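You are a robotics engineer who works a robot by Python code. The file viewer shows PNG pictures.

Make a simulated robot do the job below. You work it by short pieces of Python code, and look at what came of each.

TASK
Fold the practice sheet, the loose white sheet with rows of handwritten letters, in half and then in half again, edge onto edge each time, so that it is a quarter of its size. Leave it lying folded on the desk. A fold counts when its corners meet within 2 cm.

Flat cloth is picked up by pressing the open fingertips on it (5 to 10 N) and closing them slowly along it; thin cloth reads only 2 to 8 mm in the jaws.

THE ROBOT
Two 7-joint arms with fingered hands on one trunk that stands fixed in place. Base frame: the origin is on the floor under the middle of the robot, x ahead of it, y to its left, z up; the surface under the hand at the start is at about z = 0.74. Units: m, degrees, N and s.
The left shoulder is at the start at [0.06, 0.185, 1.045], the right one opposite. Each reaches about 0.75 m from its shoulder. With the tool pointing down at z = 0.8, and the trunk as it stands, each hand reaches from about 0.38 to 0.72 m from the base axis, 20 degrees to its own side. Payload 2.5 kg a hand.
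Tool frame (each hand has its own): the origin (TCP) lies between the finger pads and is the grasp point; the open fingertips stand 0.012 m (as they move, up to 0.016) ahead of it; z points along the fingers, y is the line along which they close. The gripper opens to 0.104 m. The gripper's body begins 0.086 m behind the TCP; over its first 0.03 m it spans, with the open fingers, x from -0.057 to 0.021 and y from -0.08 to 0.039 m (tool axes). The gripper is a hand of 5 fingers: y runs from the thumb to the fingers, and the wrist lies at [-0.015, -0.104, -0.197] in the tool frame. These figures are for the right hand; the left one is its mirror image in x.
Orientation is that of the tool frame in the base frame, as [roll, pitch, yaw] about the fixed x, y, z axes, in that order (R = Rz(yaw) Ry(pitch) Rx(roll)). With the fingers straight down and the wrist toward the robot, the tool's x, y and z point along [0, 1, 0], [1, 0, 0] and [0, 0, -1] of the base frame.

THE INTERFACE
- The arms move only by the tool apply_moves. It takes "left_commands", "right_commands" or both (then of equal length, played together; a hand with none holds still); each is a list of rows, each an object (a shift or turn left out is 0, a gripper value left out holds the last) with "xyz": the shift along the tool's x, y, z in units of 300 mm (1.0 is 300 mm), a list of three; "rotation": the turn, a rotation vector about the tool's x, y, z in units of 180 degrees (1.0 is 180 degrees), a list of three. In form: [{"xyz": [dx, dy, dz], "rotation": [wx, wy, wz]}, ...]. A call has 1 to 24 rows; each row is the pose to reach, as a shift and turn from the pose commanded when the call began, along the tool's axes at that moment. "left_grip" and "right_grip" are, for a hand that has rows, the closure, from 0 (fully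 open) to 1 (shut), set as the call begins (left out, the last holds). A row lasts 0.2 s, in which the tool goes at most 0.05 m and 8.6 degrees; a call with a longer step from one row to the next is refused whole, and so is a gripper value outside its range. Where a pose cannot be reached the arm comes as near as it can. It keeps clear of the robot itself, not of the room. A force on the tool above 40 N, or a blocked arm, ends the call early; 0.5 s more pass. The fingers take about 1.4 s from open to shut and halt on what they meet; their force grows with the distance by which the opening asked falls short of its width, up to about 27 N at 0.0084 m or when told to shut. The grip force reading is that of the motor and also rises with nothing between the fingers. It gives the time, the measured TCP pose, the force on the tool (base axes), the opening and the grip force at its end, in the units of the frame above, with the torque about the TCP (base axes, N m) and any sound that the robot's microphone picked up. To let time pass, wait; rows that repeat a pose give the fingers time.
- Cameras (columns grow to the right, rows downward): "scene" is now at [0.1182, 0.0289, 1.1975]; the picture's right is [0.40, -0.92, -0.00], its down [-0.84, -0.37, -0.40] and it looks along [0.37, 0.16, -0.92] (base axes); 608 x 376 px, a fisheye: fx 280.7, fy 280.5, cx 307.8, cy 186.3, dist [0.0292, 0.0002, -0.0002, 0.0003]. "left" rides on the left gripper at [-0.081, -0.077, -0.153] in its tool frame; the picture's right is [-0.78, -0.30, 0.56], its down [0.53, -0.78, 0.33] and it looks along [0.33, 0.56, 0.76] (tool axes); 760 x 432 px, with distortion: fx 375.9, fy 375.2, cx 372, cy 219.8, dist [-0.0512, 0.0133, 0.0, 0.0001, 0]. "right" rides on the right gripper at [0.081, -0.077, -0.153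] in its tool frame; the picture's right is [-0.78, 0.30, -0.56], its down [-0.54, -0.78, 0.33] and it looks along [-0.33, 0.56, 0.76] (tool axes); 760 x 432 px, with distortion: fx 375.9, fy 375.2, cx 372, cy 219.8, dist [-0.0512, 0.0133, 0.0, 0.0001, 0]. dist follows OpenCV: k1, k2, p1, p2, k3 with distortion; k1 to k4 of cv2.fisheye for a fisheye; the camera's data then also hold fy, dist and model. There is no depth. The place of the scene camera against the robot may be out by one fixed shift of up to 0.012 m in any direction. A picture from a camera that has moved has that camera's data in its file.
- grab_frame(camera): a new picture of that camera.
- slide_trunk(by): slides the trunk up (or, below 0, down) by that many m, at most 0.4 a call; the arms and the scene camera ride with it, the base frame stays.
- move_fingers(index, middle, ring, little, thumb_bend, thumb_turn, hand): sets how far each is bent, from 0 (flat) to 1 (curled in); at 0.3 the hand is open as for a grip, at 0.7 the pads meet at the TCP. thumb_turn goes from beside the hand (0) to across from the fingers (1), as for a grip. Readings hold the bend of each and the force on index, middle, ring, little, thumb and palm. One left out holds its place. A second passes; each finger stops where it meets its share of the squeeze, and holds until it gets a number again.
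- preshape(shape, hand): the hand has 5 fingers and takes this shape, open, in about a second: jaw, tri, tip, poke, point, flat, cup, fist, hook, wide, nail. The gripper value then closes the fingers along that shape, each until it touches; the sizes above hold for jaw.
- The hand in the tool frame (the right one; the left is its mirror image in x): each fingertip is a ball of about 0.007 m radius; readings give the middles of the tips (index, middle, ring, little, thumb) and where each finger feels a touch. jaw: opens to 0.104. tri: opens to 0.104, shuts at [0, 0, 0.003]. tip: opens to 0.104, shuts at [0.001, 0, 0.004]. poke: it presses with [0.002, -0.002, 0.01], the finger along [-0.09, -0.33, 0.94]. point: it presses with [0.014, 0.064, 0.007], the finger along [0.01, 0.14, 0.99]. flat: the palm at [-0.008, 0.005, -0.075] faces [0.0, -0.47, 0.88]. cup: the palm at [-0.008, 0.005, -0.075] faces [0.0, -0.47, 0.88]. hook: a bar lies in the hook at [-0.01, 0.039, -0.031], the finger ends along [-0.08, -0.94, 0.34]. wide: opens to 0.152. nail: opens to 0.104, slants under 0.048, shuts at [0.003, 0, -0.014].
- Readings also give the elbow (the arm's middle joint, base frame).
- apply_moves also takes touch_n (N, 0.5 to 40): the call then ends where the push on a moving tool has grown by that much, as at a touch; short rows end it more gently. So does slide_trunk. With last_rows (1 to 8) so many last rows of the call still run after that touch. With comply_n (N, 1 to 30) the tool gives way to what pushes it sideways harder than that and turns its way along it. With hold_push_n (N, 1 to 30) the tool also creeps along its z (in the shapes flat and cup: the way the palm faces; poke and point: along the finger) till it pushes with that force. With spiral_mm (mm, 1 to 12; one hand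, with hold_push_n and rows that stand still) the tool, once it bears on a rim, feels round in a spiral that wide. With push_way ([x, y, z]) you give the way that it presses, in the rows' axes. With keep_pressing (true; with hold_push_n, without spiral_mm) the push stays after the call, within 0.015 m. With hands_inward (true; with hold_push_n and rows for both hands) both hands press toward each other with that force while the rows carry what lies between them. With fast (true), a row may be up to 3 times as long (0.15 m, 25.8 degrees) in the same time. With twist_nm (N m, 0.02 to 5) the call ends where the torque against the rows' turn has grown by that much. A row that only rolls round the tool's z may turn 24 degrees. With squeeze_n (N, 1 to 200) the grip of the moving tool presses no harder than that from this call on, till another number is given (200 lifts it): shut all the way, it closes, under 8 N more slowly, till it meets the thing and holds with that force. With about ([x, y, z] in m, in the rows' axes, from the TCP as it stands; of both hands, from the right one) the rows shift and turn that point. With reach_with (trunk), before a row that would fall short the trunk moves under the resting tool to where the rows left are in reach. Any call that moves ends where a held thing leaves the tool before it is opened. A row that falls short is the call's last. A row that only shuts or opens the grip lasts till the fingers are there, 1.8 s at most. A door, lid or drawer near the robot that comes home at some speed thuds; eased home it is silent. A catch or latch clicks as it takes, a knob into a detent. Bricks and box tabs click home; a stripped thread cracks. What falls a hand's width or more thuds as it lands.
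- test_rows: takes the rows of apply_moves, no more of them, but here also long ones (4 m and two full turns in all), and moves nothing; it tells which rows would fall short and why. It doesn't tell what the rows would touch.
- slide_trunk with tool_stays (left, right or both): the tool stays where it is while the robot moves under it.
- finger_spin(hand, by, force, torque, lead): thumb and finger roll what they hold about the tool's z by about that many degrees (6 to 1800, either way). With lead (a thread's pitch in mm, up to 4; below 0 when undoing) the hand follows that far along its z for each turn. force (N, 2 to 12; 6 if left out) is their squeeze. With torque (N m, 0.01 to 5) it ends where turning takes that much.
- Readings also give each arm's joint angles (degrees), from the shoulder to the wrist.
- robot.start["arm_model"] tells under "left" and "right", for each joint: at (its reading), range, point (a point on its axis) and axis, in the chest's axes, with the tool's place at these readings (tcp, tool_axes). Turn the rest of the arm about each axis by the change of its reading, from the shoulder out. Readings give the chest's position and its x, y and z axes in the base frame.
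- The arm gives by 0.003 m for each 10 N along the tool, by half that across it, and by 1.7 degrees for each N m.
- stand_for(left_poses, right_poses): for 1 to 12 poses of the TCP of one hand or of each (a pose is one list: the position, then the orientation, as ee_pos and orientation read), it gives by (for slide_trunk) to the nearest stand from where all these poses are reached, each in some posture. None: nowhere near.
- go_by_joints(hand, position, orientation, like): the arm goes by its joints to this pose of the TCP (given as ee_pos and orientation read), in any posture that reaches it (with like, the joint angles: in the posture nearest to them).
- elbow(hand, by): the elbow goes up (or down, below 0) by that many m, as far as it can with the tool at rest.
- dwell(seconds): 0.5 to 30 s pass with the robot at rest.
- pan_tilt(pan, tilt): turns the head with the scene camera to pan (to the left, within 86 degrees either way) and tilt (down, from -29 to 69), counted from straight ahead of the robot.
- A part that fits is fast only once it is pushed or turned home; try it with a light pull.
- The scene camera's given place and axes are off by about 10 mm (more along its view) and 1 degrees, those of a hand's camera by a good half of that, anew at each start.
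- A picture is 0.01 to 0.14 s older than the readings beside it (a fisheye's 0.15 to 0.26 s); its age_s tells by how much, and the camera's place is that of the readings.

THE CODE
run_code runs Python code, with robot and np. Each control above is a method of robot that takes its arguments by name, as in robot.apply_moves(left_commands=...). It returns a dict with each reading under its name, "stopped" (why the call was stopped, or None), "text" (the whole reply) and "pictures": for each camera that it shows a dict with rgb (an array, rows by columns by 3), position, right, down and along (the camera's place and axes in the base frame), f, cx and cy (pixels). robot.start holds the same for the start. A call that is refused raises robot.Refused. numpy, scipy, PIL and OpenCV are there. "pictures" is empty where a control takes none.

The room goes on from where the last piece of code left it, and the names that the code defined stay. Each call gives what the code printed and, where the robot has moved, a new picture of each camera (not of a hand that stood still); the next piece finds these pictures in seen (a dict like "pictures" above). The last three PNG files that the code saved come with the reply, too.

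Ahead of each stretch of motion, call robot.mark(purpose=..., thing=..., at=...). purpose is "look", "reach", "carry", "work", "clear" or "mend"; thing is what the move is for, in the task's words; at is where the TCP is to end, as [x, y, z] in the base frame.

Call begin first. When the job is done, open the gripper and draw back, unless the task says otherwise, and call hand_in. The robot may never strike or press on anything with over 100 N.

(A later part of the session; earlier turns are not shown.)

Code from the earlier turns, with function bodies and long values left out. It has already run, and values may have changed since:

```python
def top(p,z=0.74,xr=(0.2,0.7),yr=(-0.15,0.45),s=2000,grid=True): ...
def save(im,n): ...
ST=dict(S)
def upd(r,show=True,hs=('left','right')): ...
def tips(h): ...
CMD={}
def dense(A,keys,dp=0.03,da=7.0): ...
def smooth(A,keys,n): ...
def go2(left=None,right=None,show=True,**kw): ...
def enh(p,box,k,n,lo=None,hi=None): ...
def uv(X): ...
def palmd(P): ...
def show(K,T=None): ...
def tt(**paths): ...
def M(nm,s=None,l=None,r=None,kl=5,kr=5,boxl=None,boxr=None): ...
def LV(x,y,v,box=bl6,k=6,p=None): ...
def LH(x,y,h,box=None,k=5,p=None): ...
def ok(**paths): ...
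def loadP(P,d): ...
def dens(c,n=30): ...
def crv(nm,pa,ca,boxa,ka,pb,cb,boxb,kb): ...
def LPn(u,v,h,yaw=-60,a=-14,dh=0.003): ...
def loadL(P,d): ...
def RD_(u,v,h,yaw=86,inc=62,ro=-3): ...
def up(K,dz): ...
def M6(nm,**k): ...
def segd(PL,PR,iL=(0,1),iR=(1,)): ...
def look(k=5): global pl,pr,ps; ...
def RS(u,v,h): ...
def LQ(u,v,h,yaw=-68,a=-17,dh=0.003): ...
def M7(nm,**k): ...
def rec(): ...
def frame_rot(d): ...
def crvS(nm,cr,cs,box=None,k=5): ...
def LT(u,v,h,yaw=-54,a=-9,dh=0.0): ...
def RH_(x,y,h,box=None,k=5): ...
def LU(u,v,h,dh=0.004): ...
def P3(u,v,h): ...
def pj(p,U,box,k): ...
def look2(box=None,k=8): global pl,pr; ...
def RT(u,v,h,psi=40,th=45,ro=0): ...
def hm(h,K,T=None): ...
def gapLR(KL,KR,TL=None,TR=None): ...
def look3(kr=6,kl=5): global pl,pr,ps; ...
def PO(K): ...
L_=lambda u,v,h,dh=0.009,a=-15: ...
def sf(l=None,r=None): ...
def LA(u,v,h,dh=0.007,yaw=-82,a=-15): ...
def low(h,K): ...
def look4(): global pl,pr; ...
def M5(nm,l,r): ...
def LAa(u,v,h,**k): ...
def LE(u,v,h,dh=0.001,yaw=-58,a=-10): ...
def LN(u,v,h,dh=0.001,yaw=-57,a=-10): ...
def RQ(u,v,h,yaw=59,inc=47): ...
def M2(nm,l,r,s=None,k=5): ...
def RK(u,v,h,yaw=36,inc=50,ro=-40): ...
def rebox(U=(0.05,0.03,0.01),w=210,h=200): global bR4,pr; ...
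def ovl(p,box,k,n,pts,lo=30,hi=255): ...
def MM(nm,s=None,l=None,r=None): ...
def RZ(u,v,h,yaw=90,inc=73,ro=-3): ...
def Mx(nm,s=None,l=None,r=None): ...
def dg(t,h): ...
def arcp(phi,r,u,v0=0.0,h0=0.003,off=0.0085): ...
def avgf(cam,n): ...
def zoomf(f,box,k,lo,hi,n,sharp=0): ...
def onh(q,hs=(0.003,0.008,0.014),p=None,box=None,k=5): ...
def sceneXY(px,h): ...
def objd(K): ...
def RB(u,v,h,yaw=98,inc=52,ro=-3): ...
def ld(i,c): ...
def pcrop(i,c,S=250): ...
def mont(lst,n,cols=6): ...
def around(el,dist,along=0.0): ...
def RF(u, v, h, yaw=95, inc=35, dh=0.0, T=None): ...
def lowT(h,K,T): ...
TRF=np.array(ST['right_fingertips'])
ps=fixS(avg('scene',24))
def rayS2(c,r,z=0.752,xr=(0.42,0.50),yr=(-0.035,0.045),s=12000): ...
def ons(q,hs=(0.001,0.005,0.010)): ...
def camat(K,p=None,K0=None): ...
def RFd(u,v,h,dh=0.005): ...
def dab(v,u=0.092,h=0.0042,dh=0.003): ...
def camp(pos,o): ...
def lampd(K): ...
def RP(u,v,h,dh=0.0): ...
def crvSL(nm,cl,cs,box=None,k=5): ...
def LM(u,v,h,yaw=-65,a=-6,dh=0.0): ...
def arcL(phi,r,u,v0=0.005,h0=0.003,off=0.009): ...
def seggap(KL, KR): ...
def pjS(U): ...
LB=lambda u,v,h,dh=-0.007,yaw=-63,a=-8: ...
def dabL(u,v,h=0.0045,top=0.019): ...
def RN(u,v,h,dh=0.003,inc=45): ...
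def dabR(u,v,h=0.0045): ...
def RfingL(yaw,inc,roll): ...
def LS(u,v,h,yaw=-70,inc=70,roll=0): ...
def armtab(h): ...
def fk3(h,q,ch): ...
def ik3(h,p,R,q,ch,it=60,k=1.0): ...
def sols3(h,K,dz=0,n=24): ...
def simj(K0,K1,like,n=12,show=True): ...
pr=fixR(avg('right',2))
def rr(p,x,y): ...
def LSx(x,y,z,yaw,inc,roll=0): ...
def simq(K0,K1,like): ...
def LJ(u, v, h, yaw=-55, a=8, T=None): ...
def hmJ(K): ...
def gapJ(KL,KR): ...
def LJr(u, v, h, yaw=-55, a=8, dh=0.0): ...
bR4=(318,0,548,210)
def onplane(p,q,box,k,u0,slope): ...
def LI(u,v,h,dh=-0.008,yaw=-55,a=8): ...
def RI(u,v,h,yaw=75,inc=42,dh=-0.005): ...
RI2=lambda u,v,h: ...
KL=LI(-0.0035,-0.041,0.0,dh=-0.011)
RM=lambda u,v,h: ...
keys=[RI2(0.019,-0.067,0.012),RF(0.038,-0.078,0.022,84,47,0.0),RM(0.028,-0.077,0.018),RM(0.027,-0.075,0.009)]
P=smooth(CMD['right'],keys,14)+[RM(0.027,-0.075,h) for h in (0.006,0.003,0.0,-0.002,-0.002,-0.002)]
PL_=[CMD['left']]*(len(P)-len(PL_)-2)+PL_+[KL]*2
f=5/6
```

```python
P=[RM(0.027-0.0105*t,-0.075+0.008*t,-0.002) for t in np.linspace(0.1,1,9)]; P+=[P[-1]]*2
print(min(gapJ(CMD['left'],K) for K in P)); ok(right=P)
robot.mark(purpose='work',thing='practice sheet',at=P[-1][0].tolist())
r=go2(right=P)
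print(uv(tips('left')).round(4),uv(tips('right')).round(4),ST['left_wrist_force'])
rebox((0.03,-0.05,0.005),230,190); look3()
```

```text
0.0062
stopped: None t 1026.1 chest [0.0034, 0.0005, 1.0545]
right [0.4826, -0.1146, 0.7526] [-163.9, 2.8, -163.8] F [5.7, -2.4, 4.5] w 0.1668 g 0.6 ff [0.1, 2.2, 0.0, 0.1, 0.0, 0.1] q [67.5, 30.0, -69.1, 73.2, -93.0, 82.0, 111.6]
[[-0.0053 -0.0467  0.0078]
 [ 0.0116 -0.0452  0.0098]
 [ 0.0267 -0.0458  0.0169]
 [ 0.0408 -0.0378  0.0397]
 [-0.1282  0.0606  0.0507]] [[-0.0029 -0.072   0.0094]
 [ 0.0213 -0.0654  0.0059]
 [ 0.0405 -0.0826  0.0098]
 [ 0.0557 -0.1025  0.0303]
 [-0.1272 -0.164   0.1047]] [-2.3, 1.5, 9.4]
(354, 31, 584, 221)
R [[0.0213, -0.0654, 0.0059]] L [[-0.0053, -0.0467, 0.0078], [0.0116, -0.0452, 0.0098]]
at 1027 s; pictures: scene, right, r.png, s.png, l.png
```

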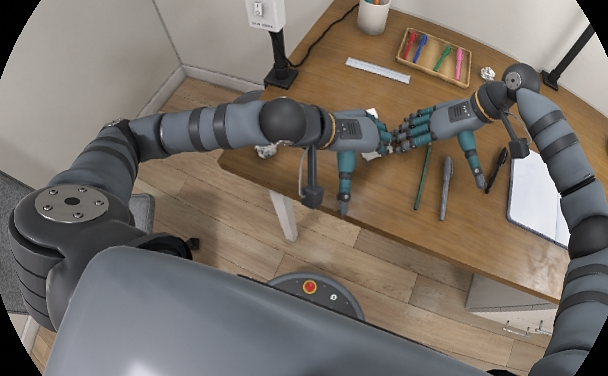

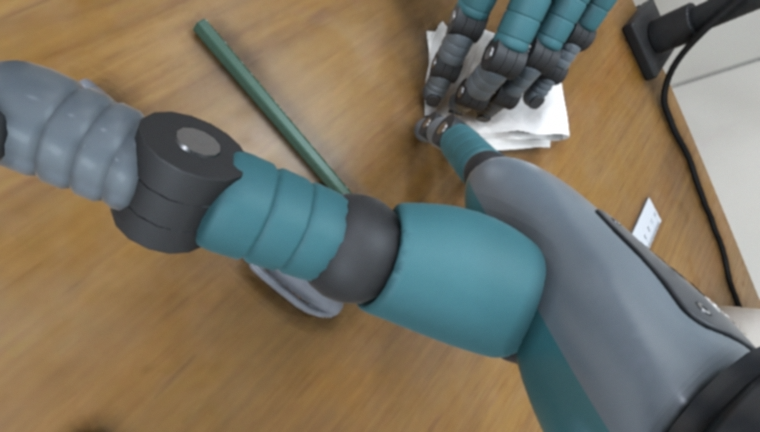

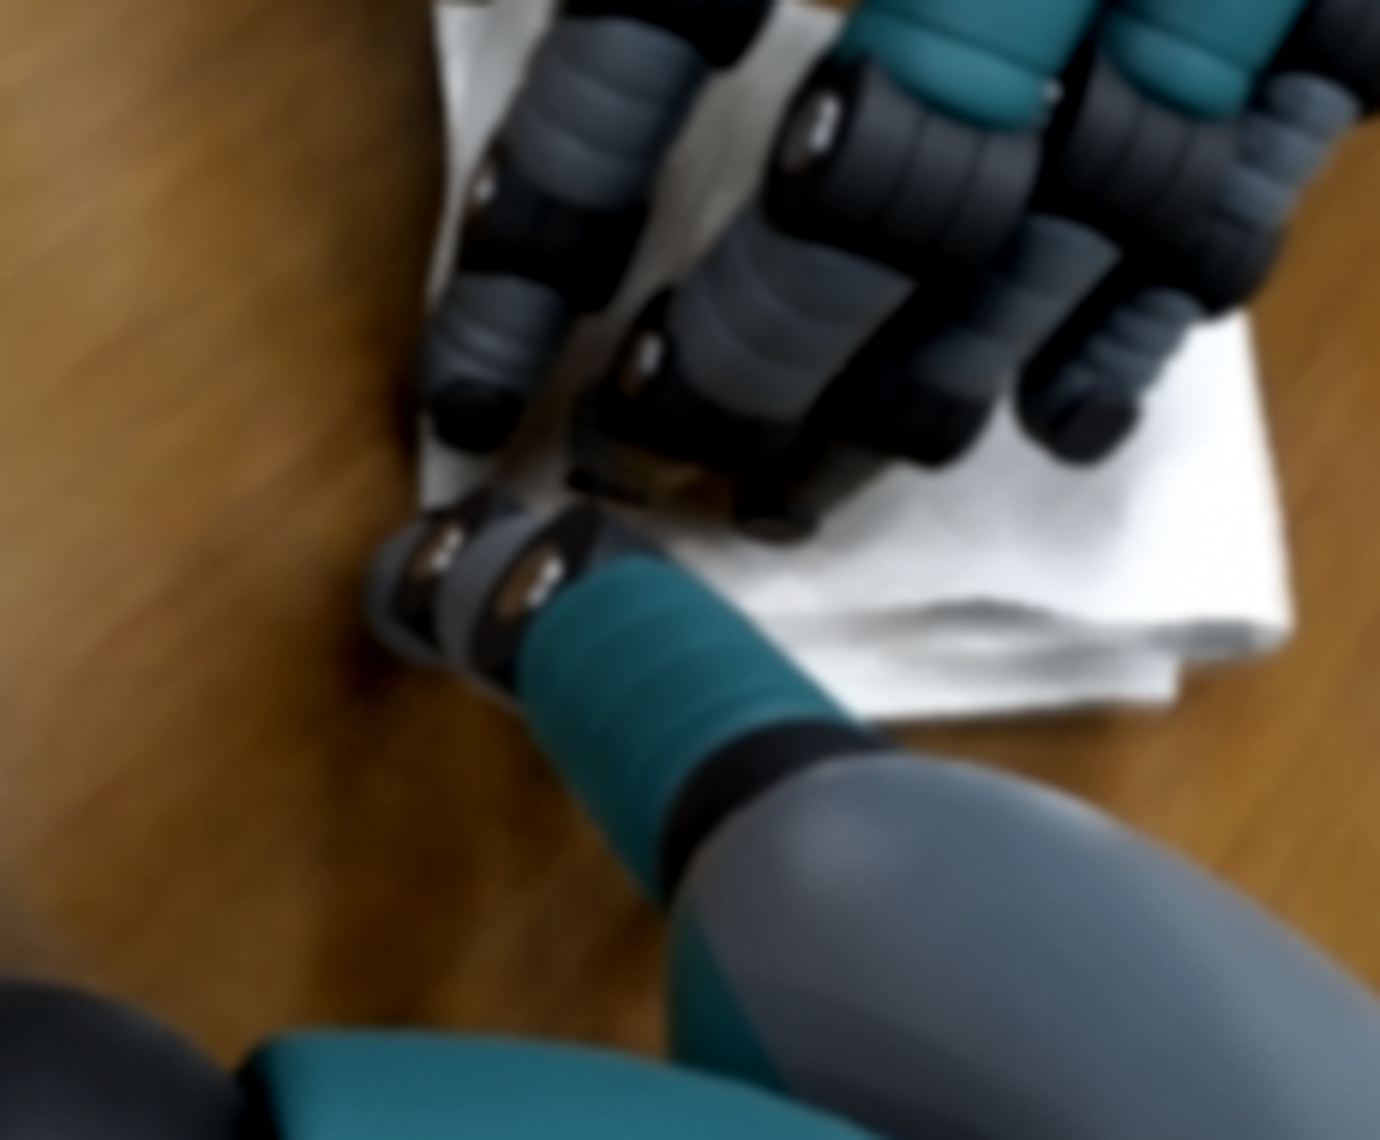

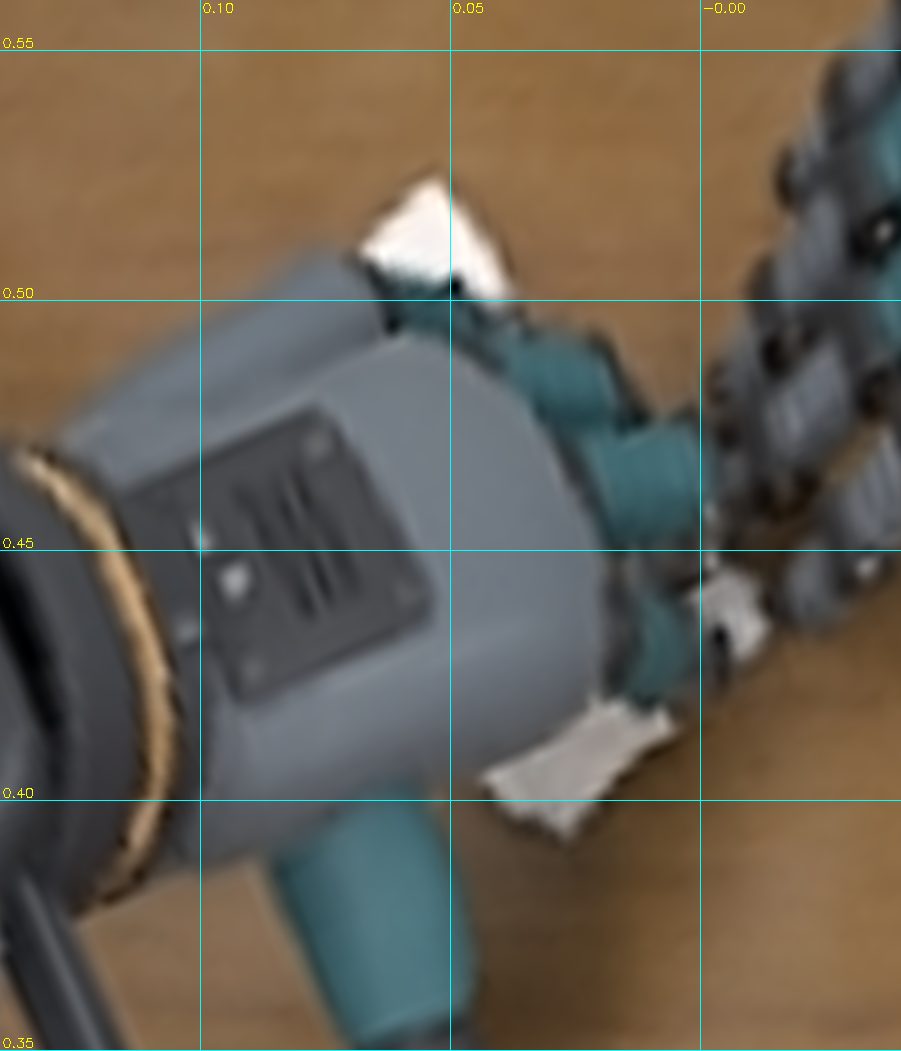

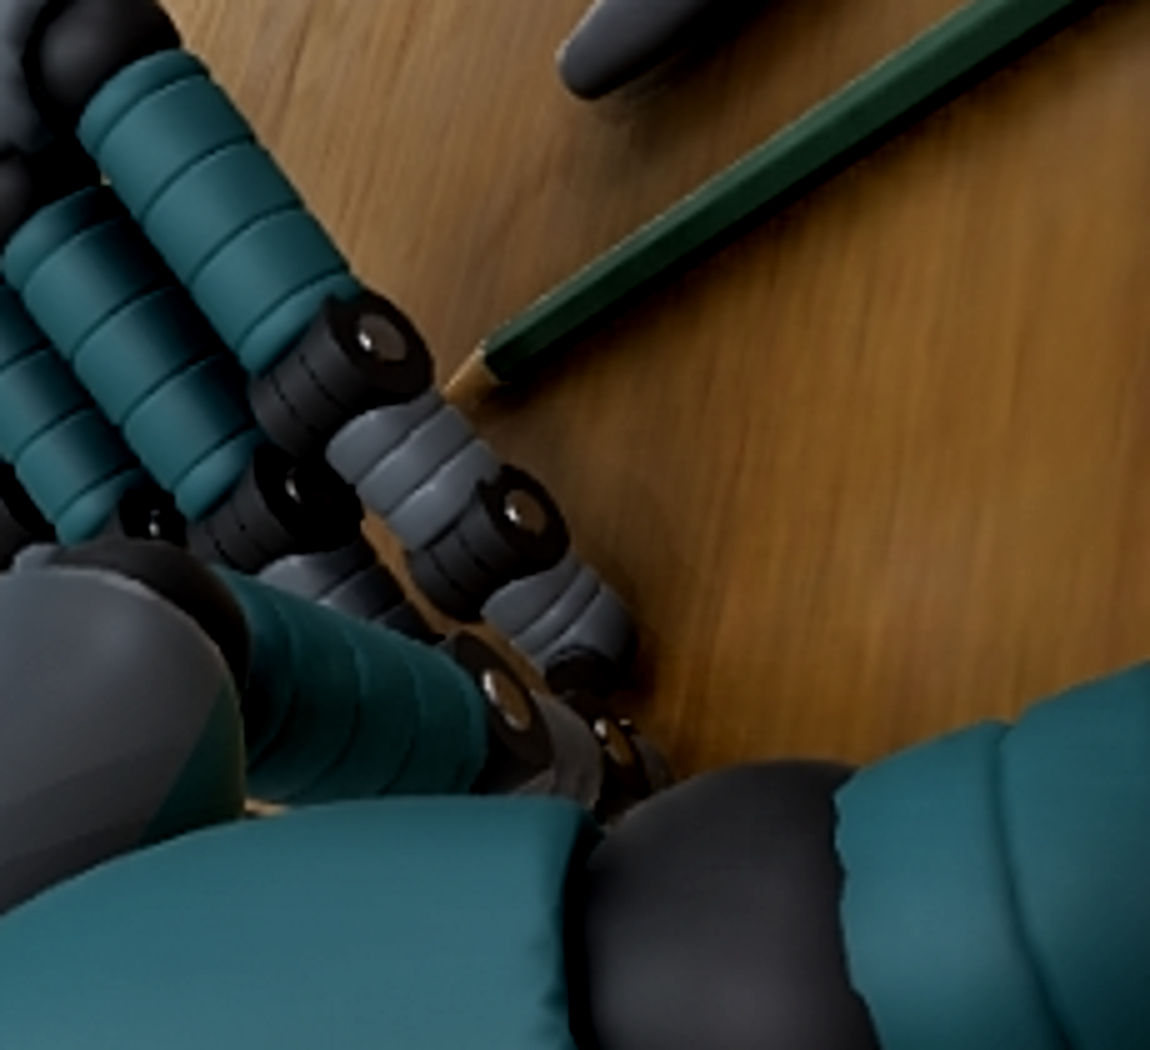

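```python
r=upd(robot.dwell(seconds=15))
KR=RF(0.036,-0.088,0.024,95,50,0.004)
P=[RM(0.0175,-0.067,0.002),RM(0.019,-0.068,0.006),RM(0.020,-0.069,0.011)]+smooth(RM(0.020,-0.069,0.011),[RM(0.024,-0.075,0.019),KR],6)
ok(right=P)
robot.mark(purpose='clear',thing='practice sheet',at=KR[0].tolist())
r=go2(right=P)
print(uv(tips('left')).round(4),ST['left_wrist_force'])
rebox((0.03,-0.04,0.005),230,190); look3()
```

```text
stopped: None t 1041.7 chest [0.0022, 0.001, 1.055]
left [0.4028, 0.0514, 0.7424] [171.7, -14.0, 34.2] F [-3.6, 0.5, 8.5] w 0.1556 g 0.5 ff [0.3, 0.0, 0.0, 0.0, 0.0, 0.0] q [37.0, 47.3, -62.1, 124.4, 32.8, -53.8, 10.3]
right [0.4788, -0.1116, 0.7526] [-164.2, 2.4, -162.5] F [0.1, 0.9, 3.5] w 0.1668 g 0.1 ff [0.0, 0.0, 0.1, 0.0, 0.0, 0.1] q [67.4, 29.6, -69.3, 73.2, -92.6, 82.5, 110.7]
stopped: None t 1043.7 chest [0.0021, -0.0, 1.0544]
right [0.4992, -0.1249, 0.7667] [-167.4, 7.7, -165.7] F [-0.3, 0.5, 0.1] w 0.1668 g 0.0 ff [0.1, 0.1, 0.0, 0.0, 0.1, 0.0] q [67.0, 33.3, -65.9, 73.7, -91.1, 79.0, 108.3]
[[-0.0031 -0.0487  0.0076]
 [ 0.0133 -0.0477  0.0103]
 [ 0.0273 -0.0457  0.0168]
 [ 0.0414 -0.0377  0.0397]
 [-0.1275  0.0608  0.0508]] [-1.1, 0.1, 7.9]
(318, 0, 548, 190)
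R [[0.034, -0.0865, 0.0242]] L [[-0.0031, -0.0487, 0.0076], [0.0133, -0.0477, 0.0103]]
at 1044 s; pictures: scene, right, r.png, s.png, l.png
```

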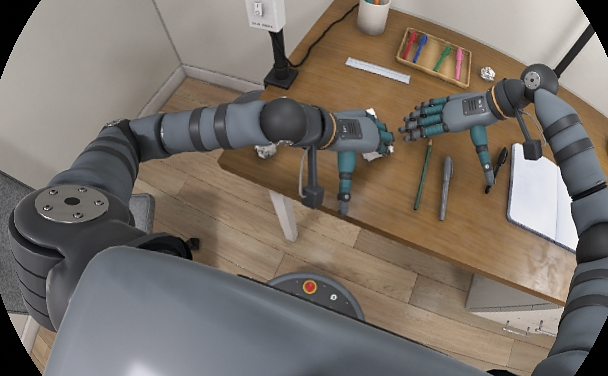

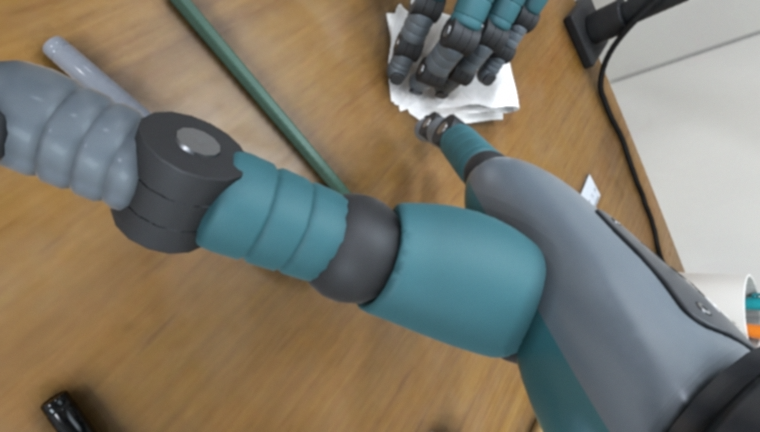

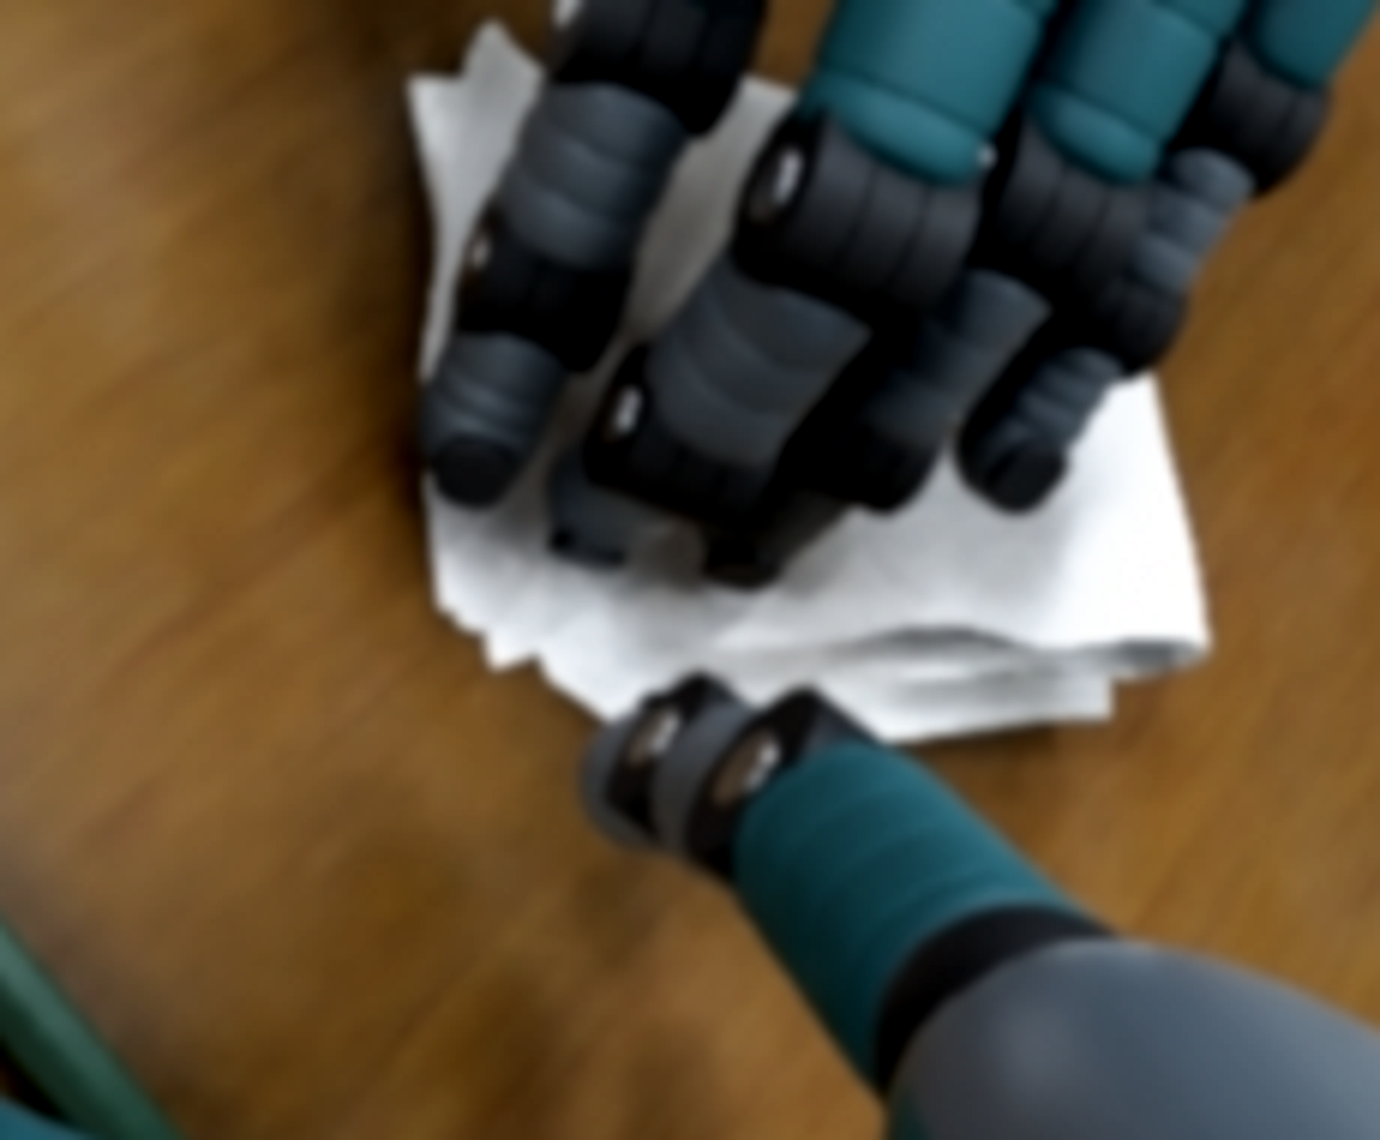

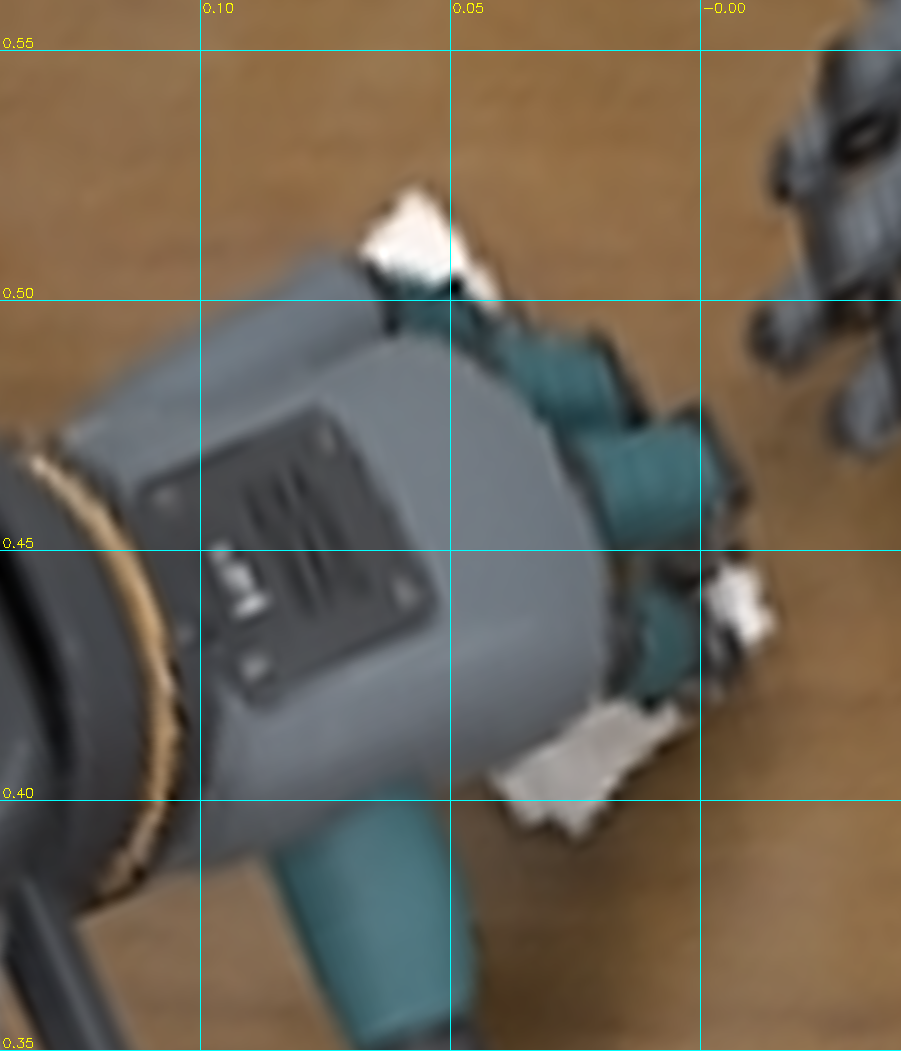

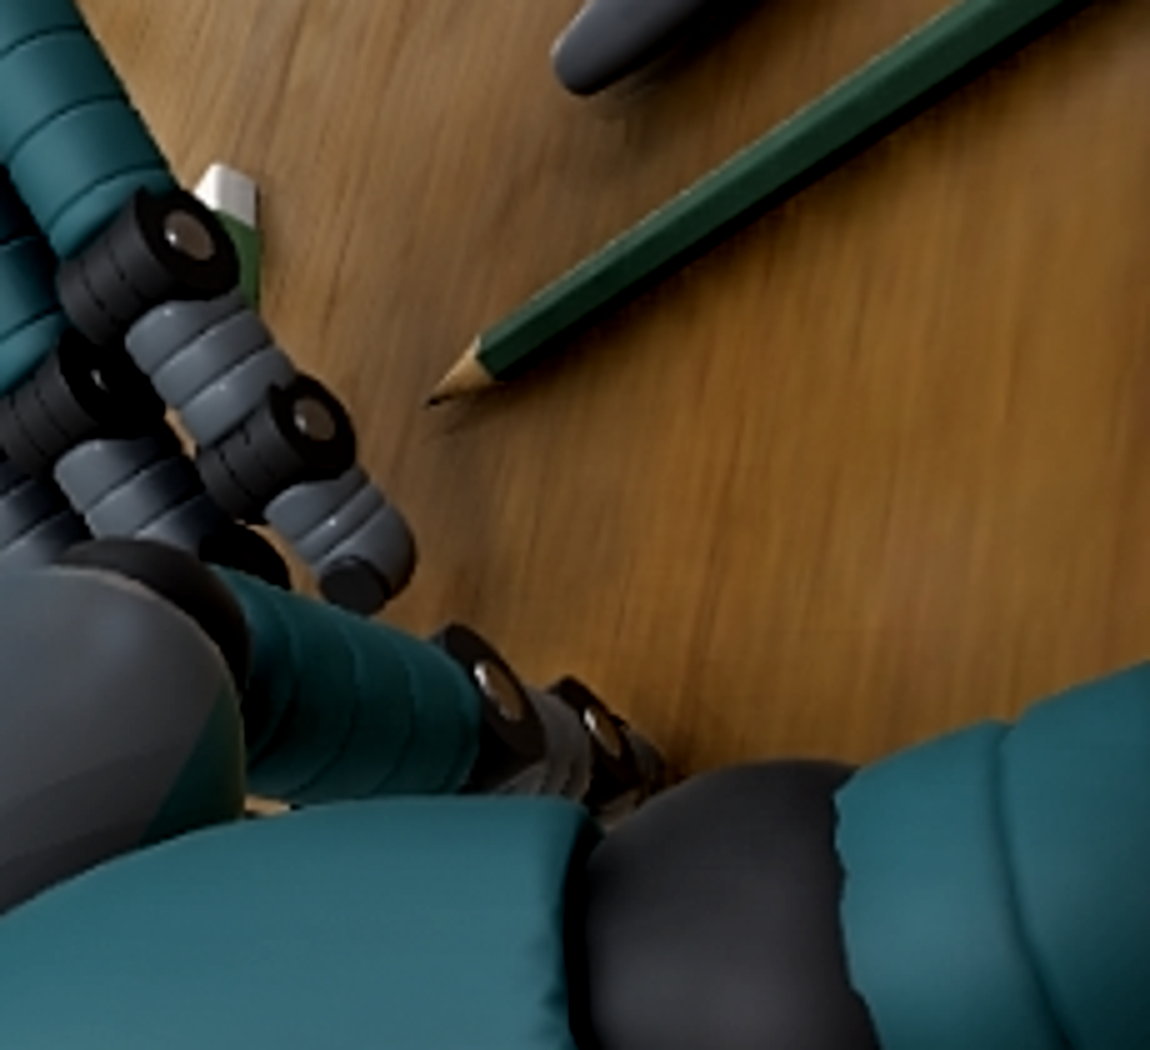

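```python
f=5/6
pts={}
for nm,q in [('LR',(440,605)),('LL',(458,622)),('UR',(495,665)),('UL1',(538,658)),('UL2',(560,688)),('UL3',(605,720)),('bot1',(890,742)),('bot2',(1000,728)),('CL',(1110,717)),('CR',(1210,645)),('LRe',(700,650)),('near',(432,290)),('tip',(410,78)),('otip',(492,22))]:
    pts[nm]=onh((q[0]*f,q[1]*f),(0.002,0.005,0.012)); print(nm,pts[nm])
print([ons(q,(0.003,))[0] for q in [(775,620),(750,645),(680,720),(578,838),(530,828),(495,778)]],ons((412,187),(0.003,0.015,0.025)))
enh(pr,(375,70,455,135),16,'r.png',110,255)
```

```text
LR [[0, -63, 2], [-2, -65, 5], [-7, -71, 12]]
LL [[2, -63, 2], [0, -66, 5], [-4, -71, 12]]
UR [[8, -66, 2], [6, -68, 5], [1, -73, 12]]
UL1 [[14, -62, 2], [12, -64, 5], [6, -69, 12]]
UL2 [[17, -63, 2], [15, -66, 5], [10, -71, 12]]
UL3 [[25, -64, 2], [22, -66, 5], [17, -71, 12]]
bot1 [[70, -42, 2], [67, -45, 5], [59, -51, 12]]
bot2 [[90, -30, 2], [86, -33, 5], [78, -39, 12]]
CL [[112, -16, 2], [108, -19, 5], [99, -26, 12]]
CR [[133, 8, 2], [128, 4, 5], [119, -4, 12]]
LRe [[36, -48, 2], [34, -50, 5], [28, -56, 12]]
near [[-10, -28, 2], [-12, -31, 5], [-16, -38, 12]]
tip [[-19, -5, 2], [-21, -9, 5], [-25, -16, 12]]
otip [[-11, 9, 2], [-13, 6, 5], [-17, -2, 12]]
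[[-5, -63, 3], [-7, -56, 3], [-13, -36, 3], [-24, -7, 3], [-17, 1, 3], [-5, 2, 3]] [[106, -42, 3], [97, -37, 15], [89, -34, 25]]
at 1044 s; pictures: r.png
```

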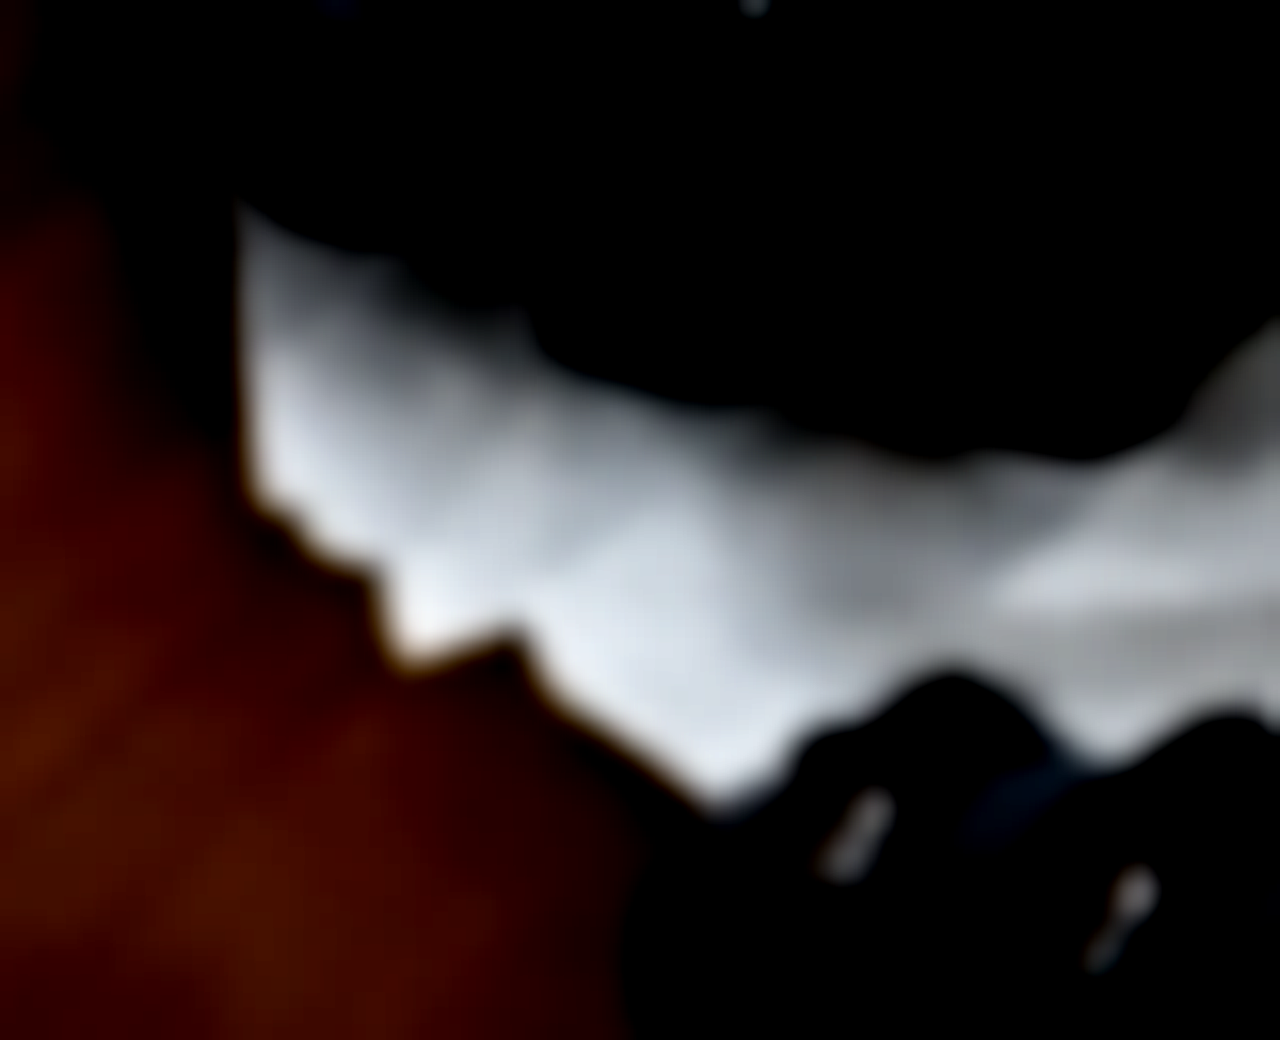

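```python
K5=LJ(0.022,0.012,0.048)
P=[LI(-0.0035,-0.043,0.005,dh=-0.011),LI(-0.0035,-0.044,0.010,dh=-0.011)]+smooth(LI(-0.0035,-0.044,0.010,dh=-0.011),[LI(-0.004,-0.040,0.024,dh=-0.010),LI(-0.002,-0.020,0.042,dh=-0.005),K5],9)
KR=RF(0.040,-0.085,0.050,100,45,0.002)
PR_=smooth(CMD['right'],[KR],11)
print(min(gapJ(a,b) for a,b in zip(P,PR_)),np.min(palmd(K5))); ok(left=P,right=PR_)
robot.mark(purpose='clear',thing='practice sheet',at=K5[0].tolist())
r=go2(left=P,right=PR_)
rebox((0.04,-0.03,0.01),230,210); look3()
```

```text
0.0253 0.103
stopped: stopped in row 6 (left hand): the held thing left the tool; the commanded pose is now the measured one t 1045.2 chest [0.0047, 0.0008, 1.0556]
left [0.3995, 0.0543, 0.7655] [173.0, -10.8, 34.0] F [0.0, -0.9, 0.8] w 0.1551 g 0.1 ff [0.0, 0.0, 0.1, 0.0, 0.1, 0.0] q [41.0, 48.5, -59.9, 126.5, 41.5, -58.1, 10.2]
right [0.5056, -0.1229, 0.7731] [-169.4, 8.8, -163.8] F [-0.1, -0.5, -0.4] w 0.1668 g 0.1 ff [0.0, 0.0, 0.0, 0.0, 0.0, 0.0] q [67.2, 33.1, -64.7, 72.2, -89.1, 79.4, 104.3]
stopped: None t 1047.1 chest [0.0041, 0.0009, 1.0545]
left [0.382, 0.1053, 0.7861] [172.3, 6.2, 34.6] F [-0.6, 0.1, -0.1] w 0.1551 g 0.0 ff [0.0, 0.1, 0.0, 0.0, 0.1, 0.0] q [41.1, 63.1, -53.4, 121.8, 78.0, -48.8, -5.1]
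right [0.5159, -0.1162, 0.7826] [-171.9, 11.0, -158.8] F [-0.8, 0.5, 0.4] w 0.1668 g 0.0 ff [0.0, 0.0, 0.0, 0.0, 0.0, 0.0] q [68.4, 30.9, -63.2, 66.7, -85.9, 81.4, 95.5]
(305, 1, 535, 211)
R [[0.0388, -0.083, 0.0492]] L [[0.0061, 0.0117, 0.0515], [0.0225, 0.012, 0.0496]]
at 1047 s; pictures: scene, right, left, r.png, s.png, l.png
```

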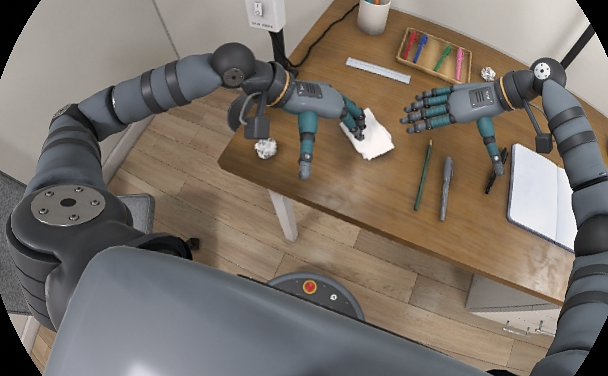

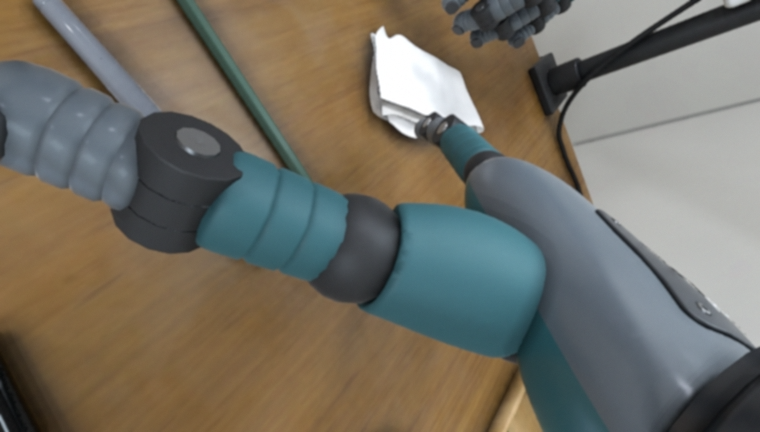

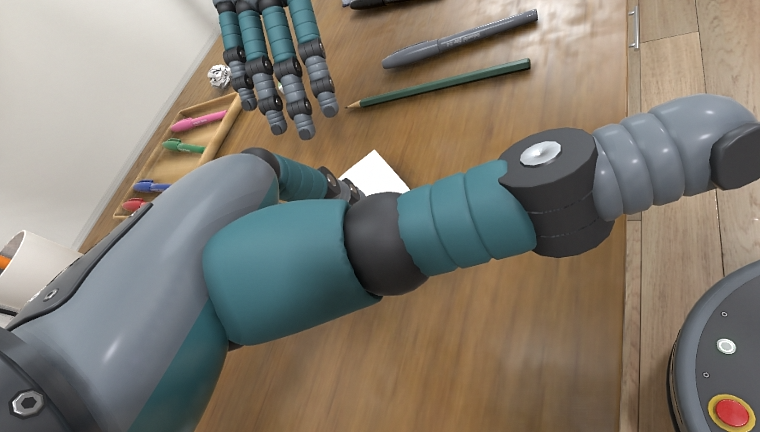

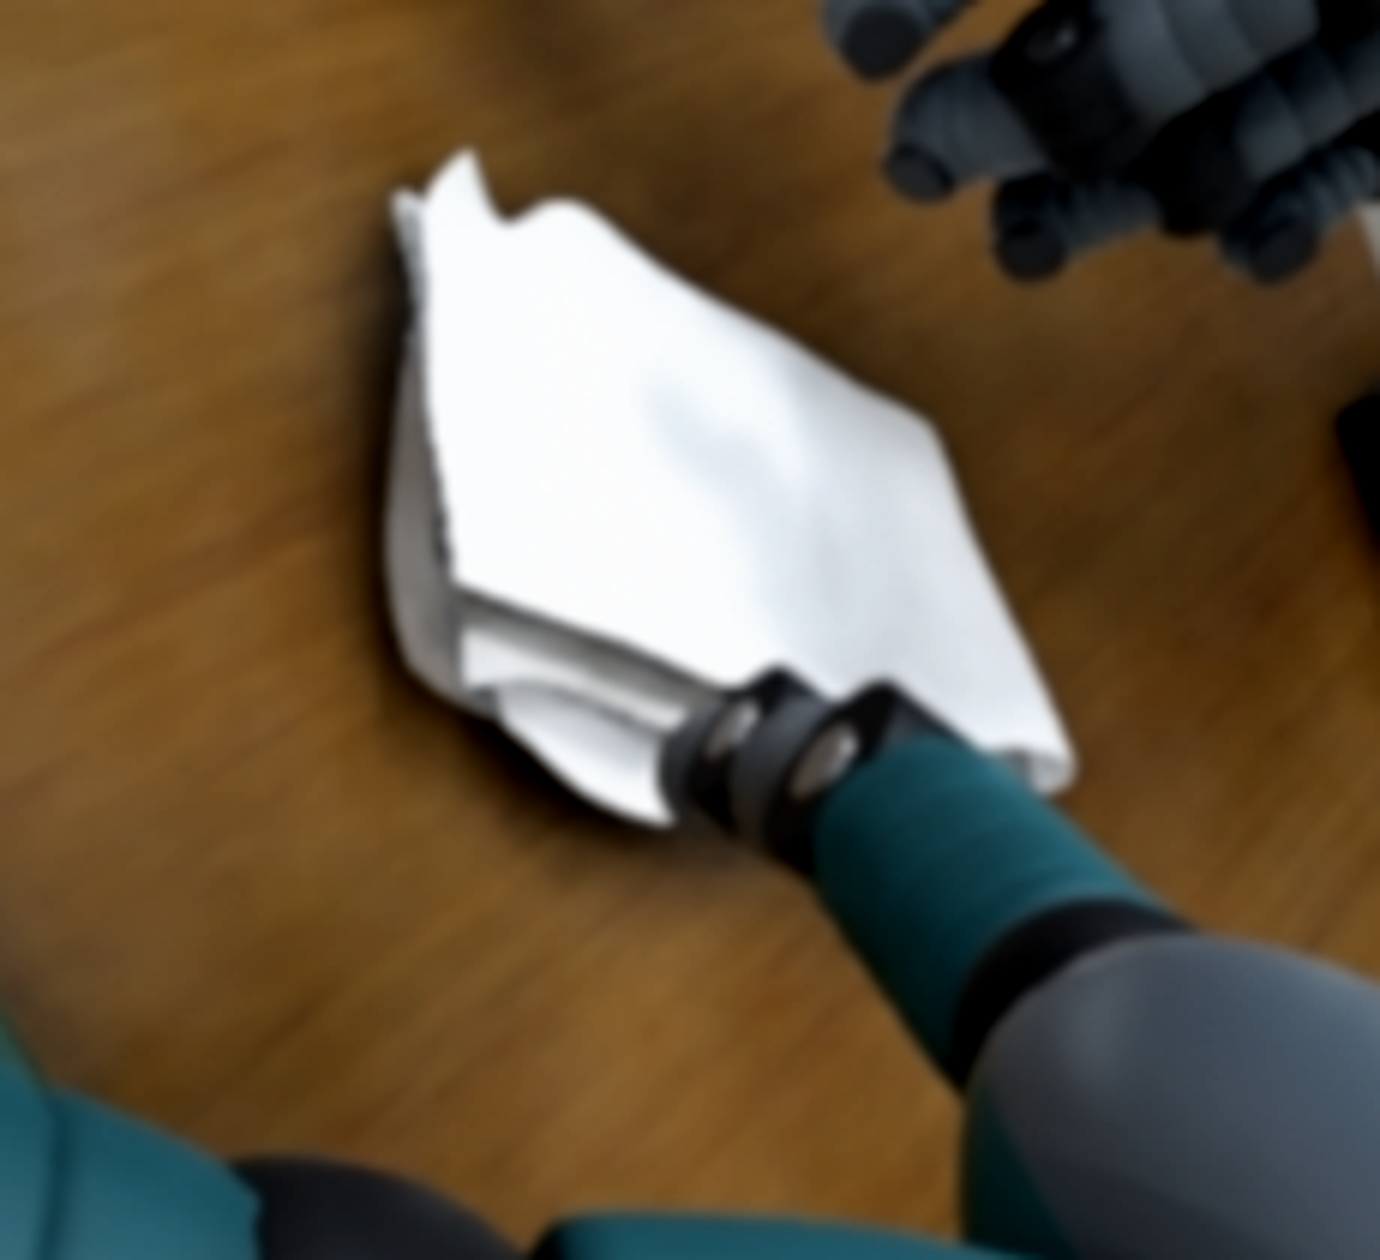

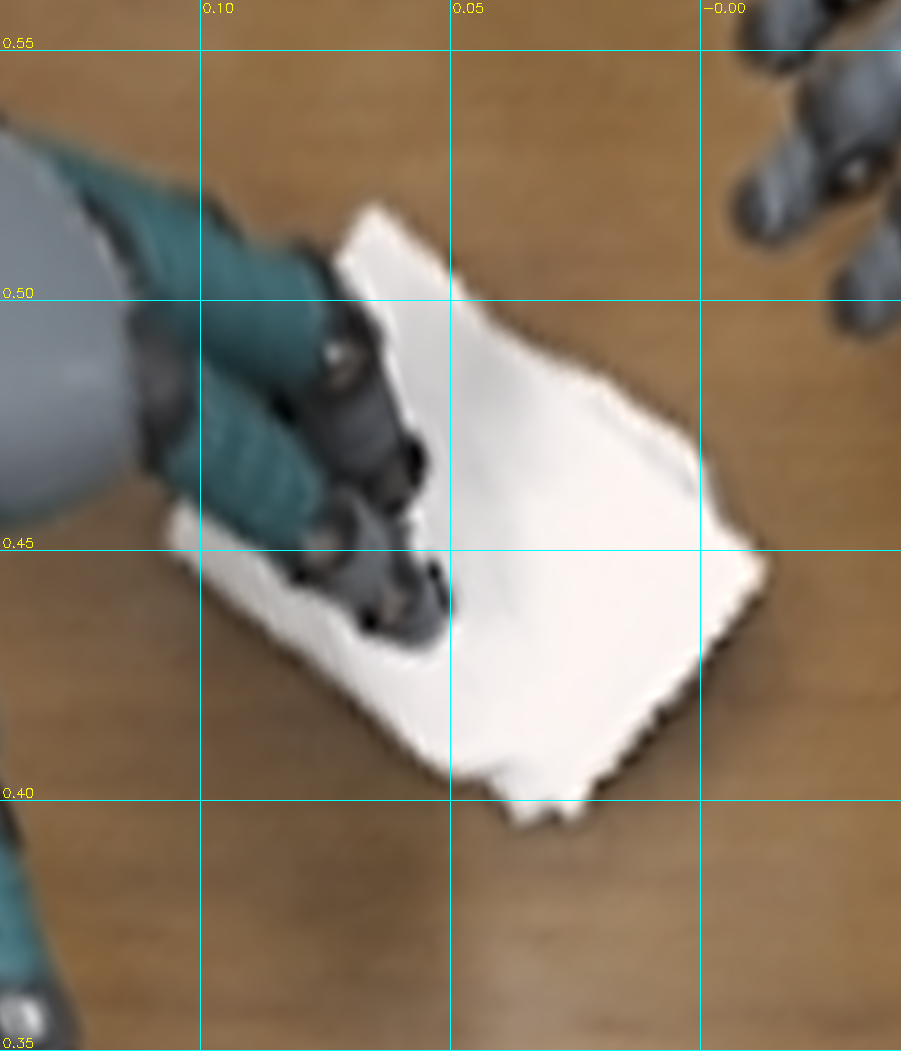

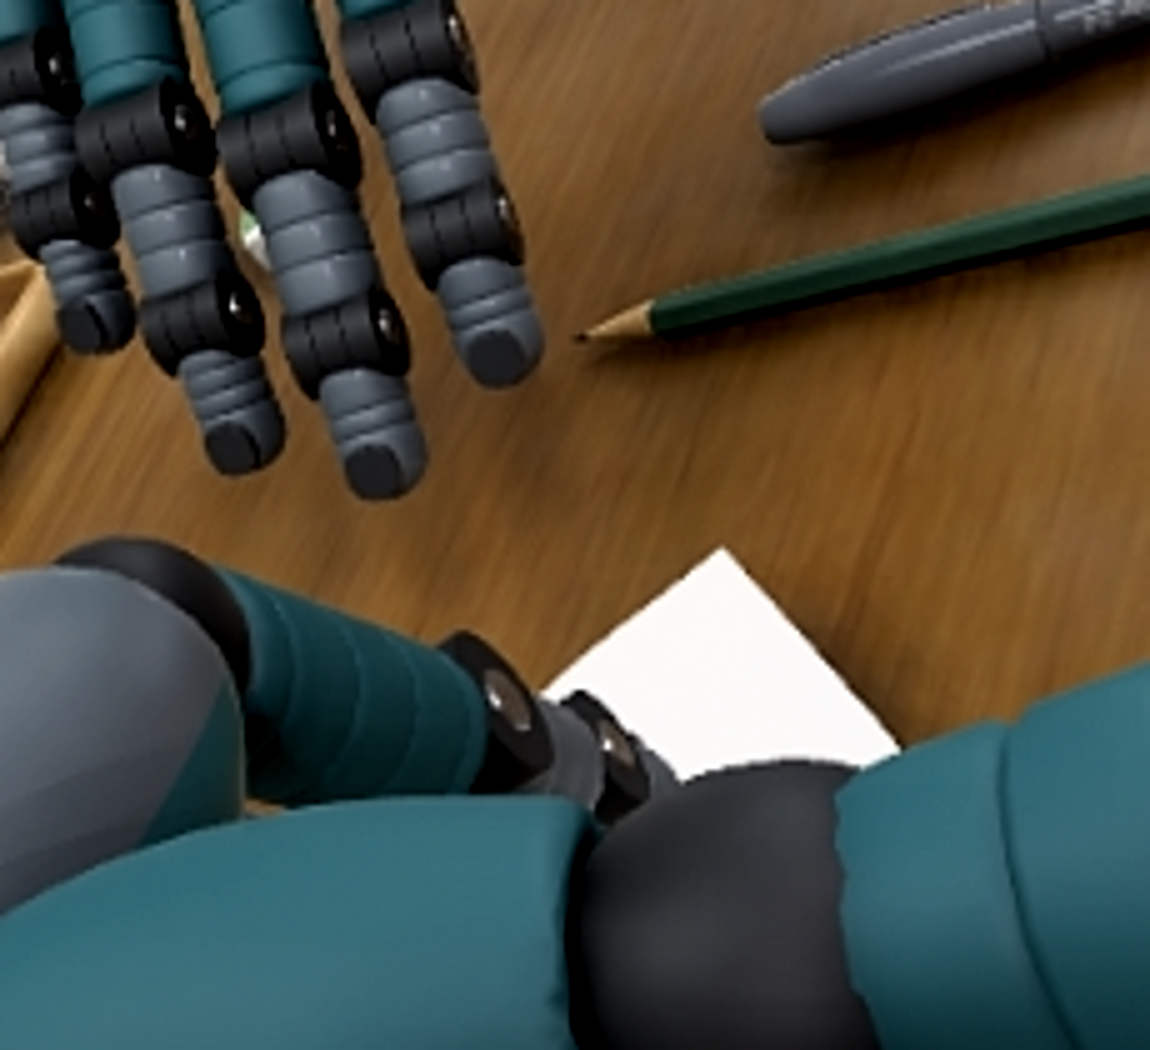

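```python
f=5/6
LRp=Mx('LR',s=(765,570),l=(723,546),r=(455*f,580*f))
Mx('LR lr',l=(723,546),r=(455*f,580*f))
CRp=Mx('CR',s=(375,203),r=(1075*f,765*f))
Mx('far spine',s=(170,540),r=(930*f,425*f))
Mx('itip',s=(575,820),r=(398*f,190*f)); Mx('otip',s=(522,825),r=(468*f,150*f))
for nm,q in [('LL',(408,665)),('UR',(462,685)),('UL0',(497,690)),('UL1',(500,718)),('UL2',(540,755)),('UL3',(590,798)),('UL4',(670,825)),('LLe',(490,720))]:
    print(nm,onh((q[0]*f,q[1]*f),(0.002,0.006,0.010,0.014)))
print([ons(q,(0.006,))[0] for q in [(722,515),(708,470),(685,432),(610,378),(550,355),(490,320),(455,275)]])
enh(pr,(360,80,440,150),16,'r.png',60,255); save(top(ps,0.745,(0.39,0.53),(-0.03,0.11),8000),'s.png')
```

```text
LR [-0.0021, -0.0604, 0.0199] [0.0027, 0.0021, 0.0007]
LR lr [-0.0012, -0.0613, 0.0209] [0.0006, 0.0006]
CR [0.0867, -0.0243, 0.0333] [0.0027, 0.0027]
far spine [0.0689, 0.0354, 0.0092] [0.0039, 0.0039]
itip [-0.0201, -0.0072, 0.0065] [0.0019, 0.0019]
otip [-0.0159, 0.003, 0.0091] [0.003, 0.003]
LL [[7, -58, 2], [5, -61, 6], [3, -65, 10], [0, -69, 14]]
UR [[15, -55, 2], [13, -58, 6], [10, -62, 10], [8, -66, 14]]
UL0 [[20, -51, 2], [18, -55, 6], [15, -59, 10], [12, -63, 14]]
UL1 [[22, -55, 2], [19, -58, 6], [17, -62, 10], [14, -66, 14]]
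UL2 [[29, -55, 2], [26, -59, 6], [24, -62, 10], [21, -66, 14]]
UL3 [[39, -55, 2], [35, -58, 6], [32, -62, 10], [29, -66, 14]]
UL4 [[52, -49, 2], [49, -53, 6], [46, -57, 10], [42, -61, 14]]
LLe [[21, -56, 2], [18, -60, 6], [15, -63, 10], [13, -67, 14]]
[[17, -63, 6], [26, -65, 6], [35, -64, 6], [51, -57, 6], [61, -48, 6], [73, -41, 6], [85, -40, 6]]
at 1047 s; pictures: r.png, s.png
```

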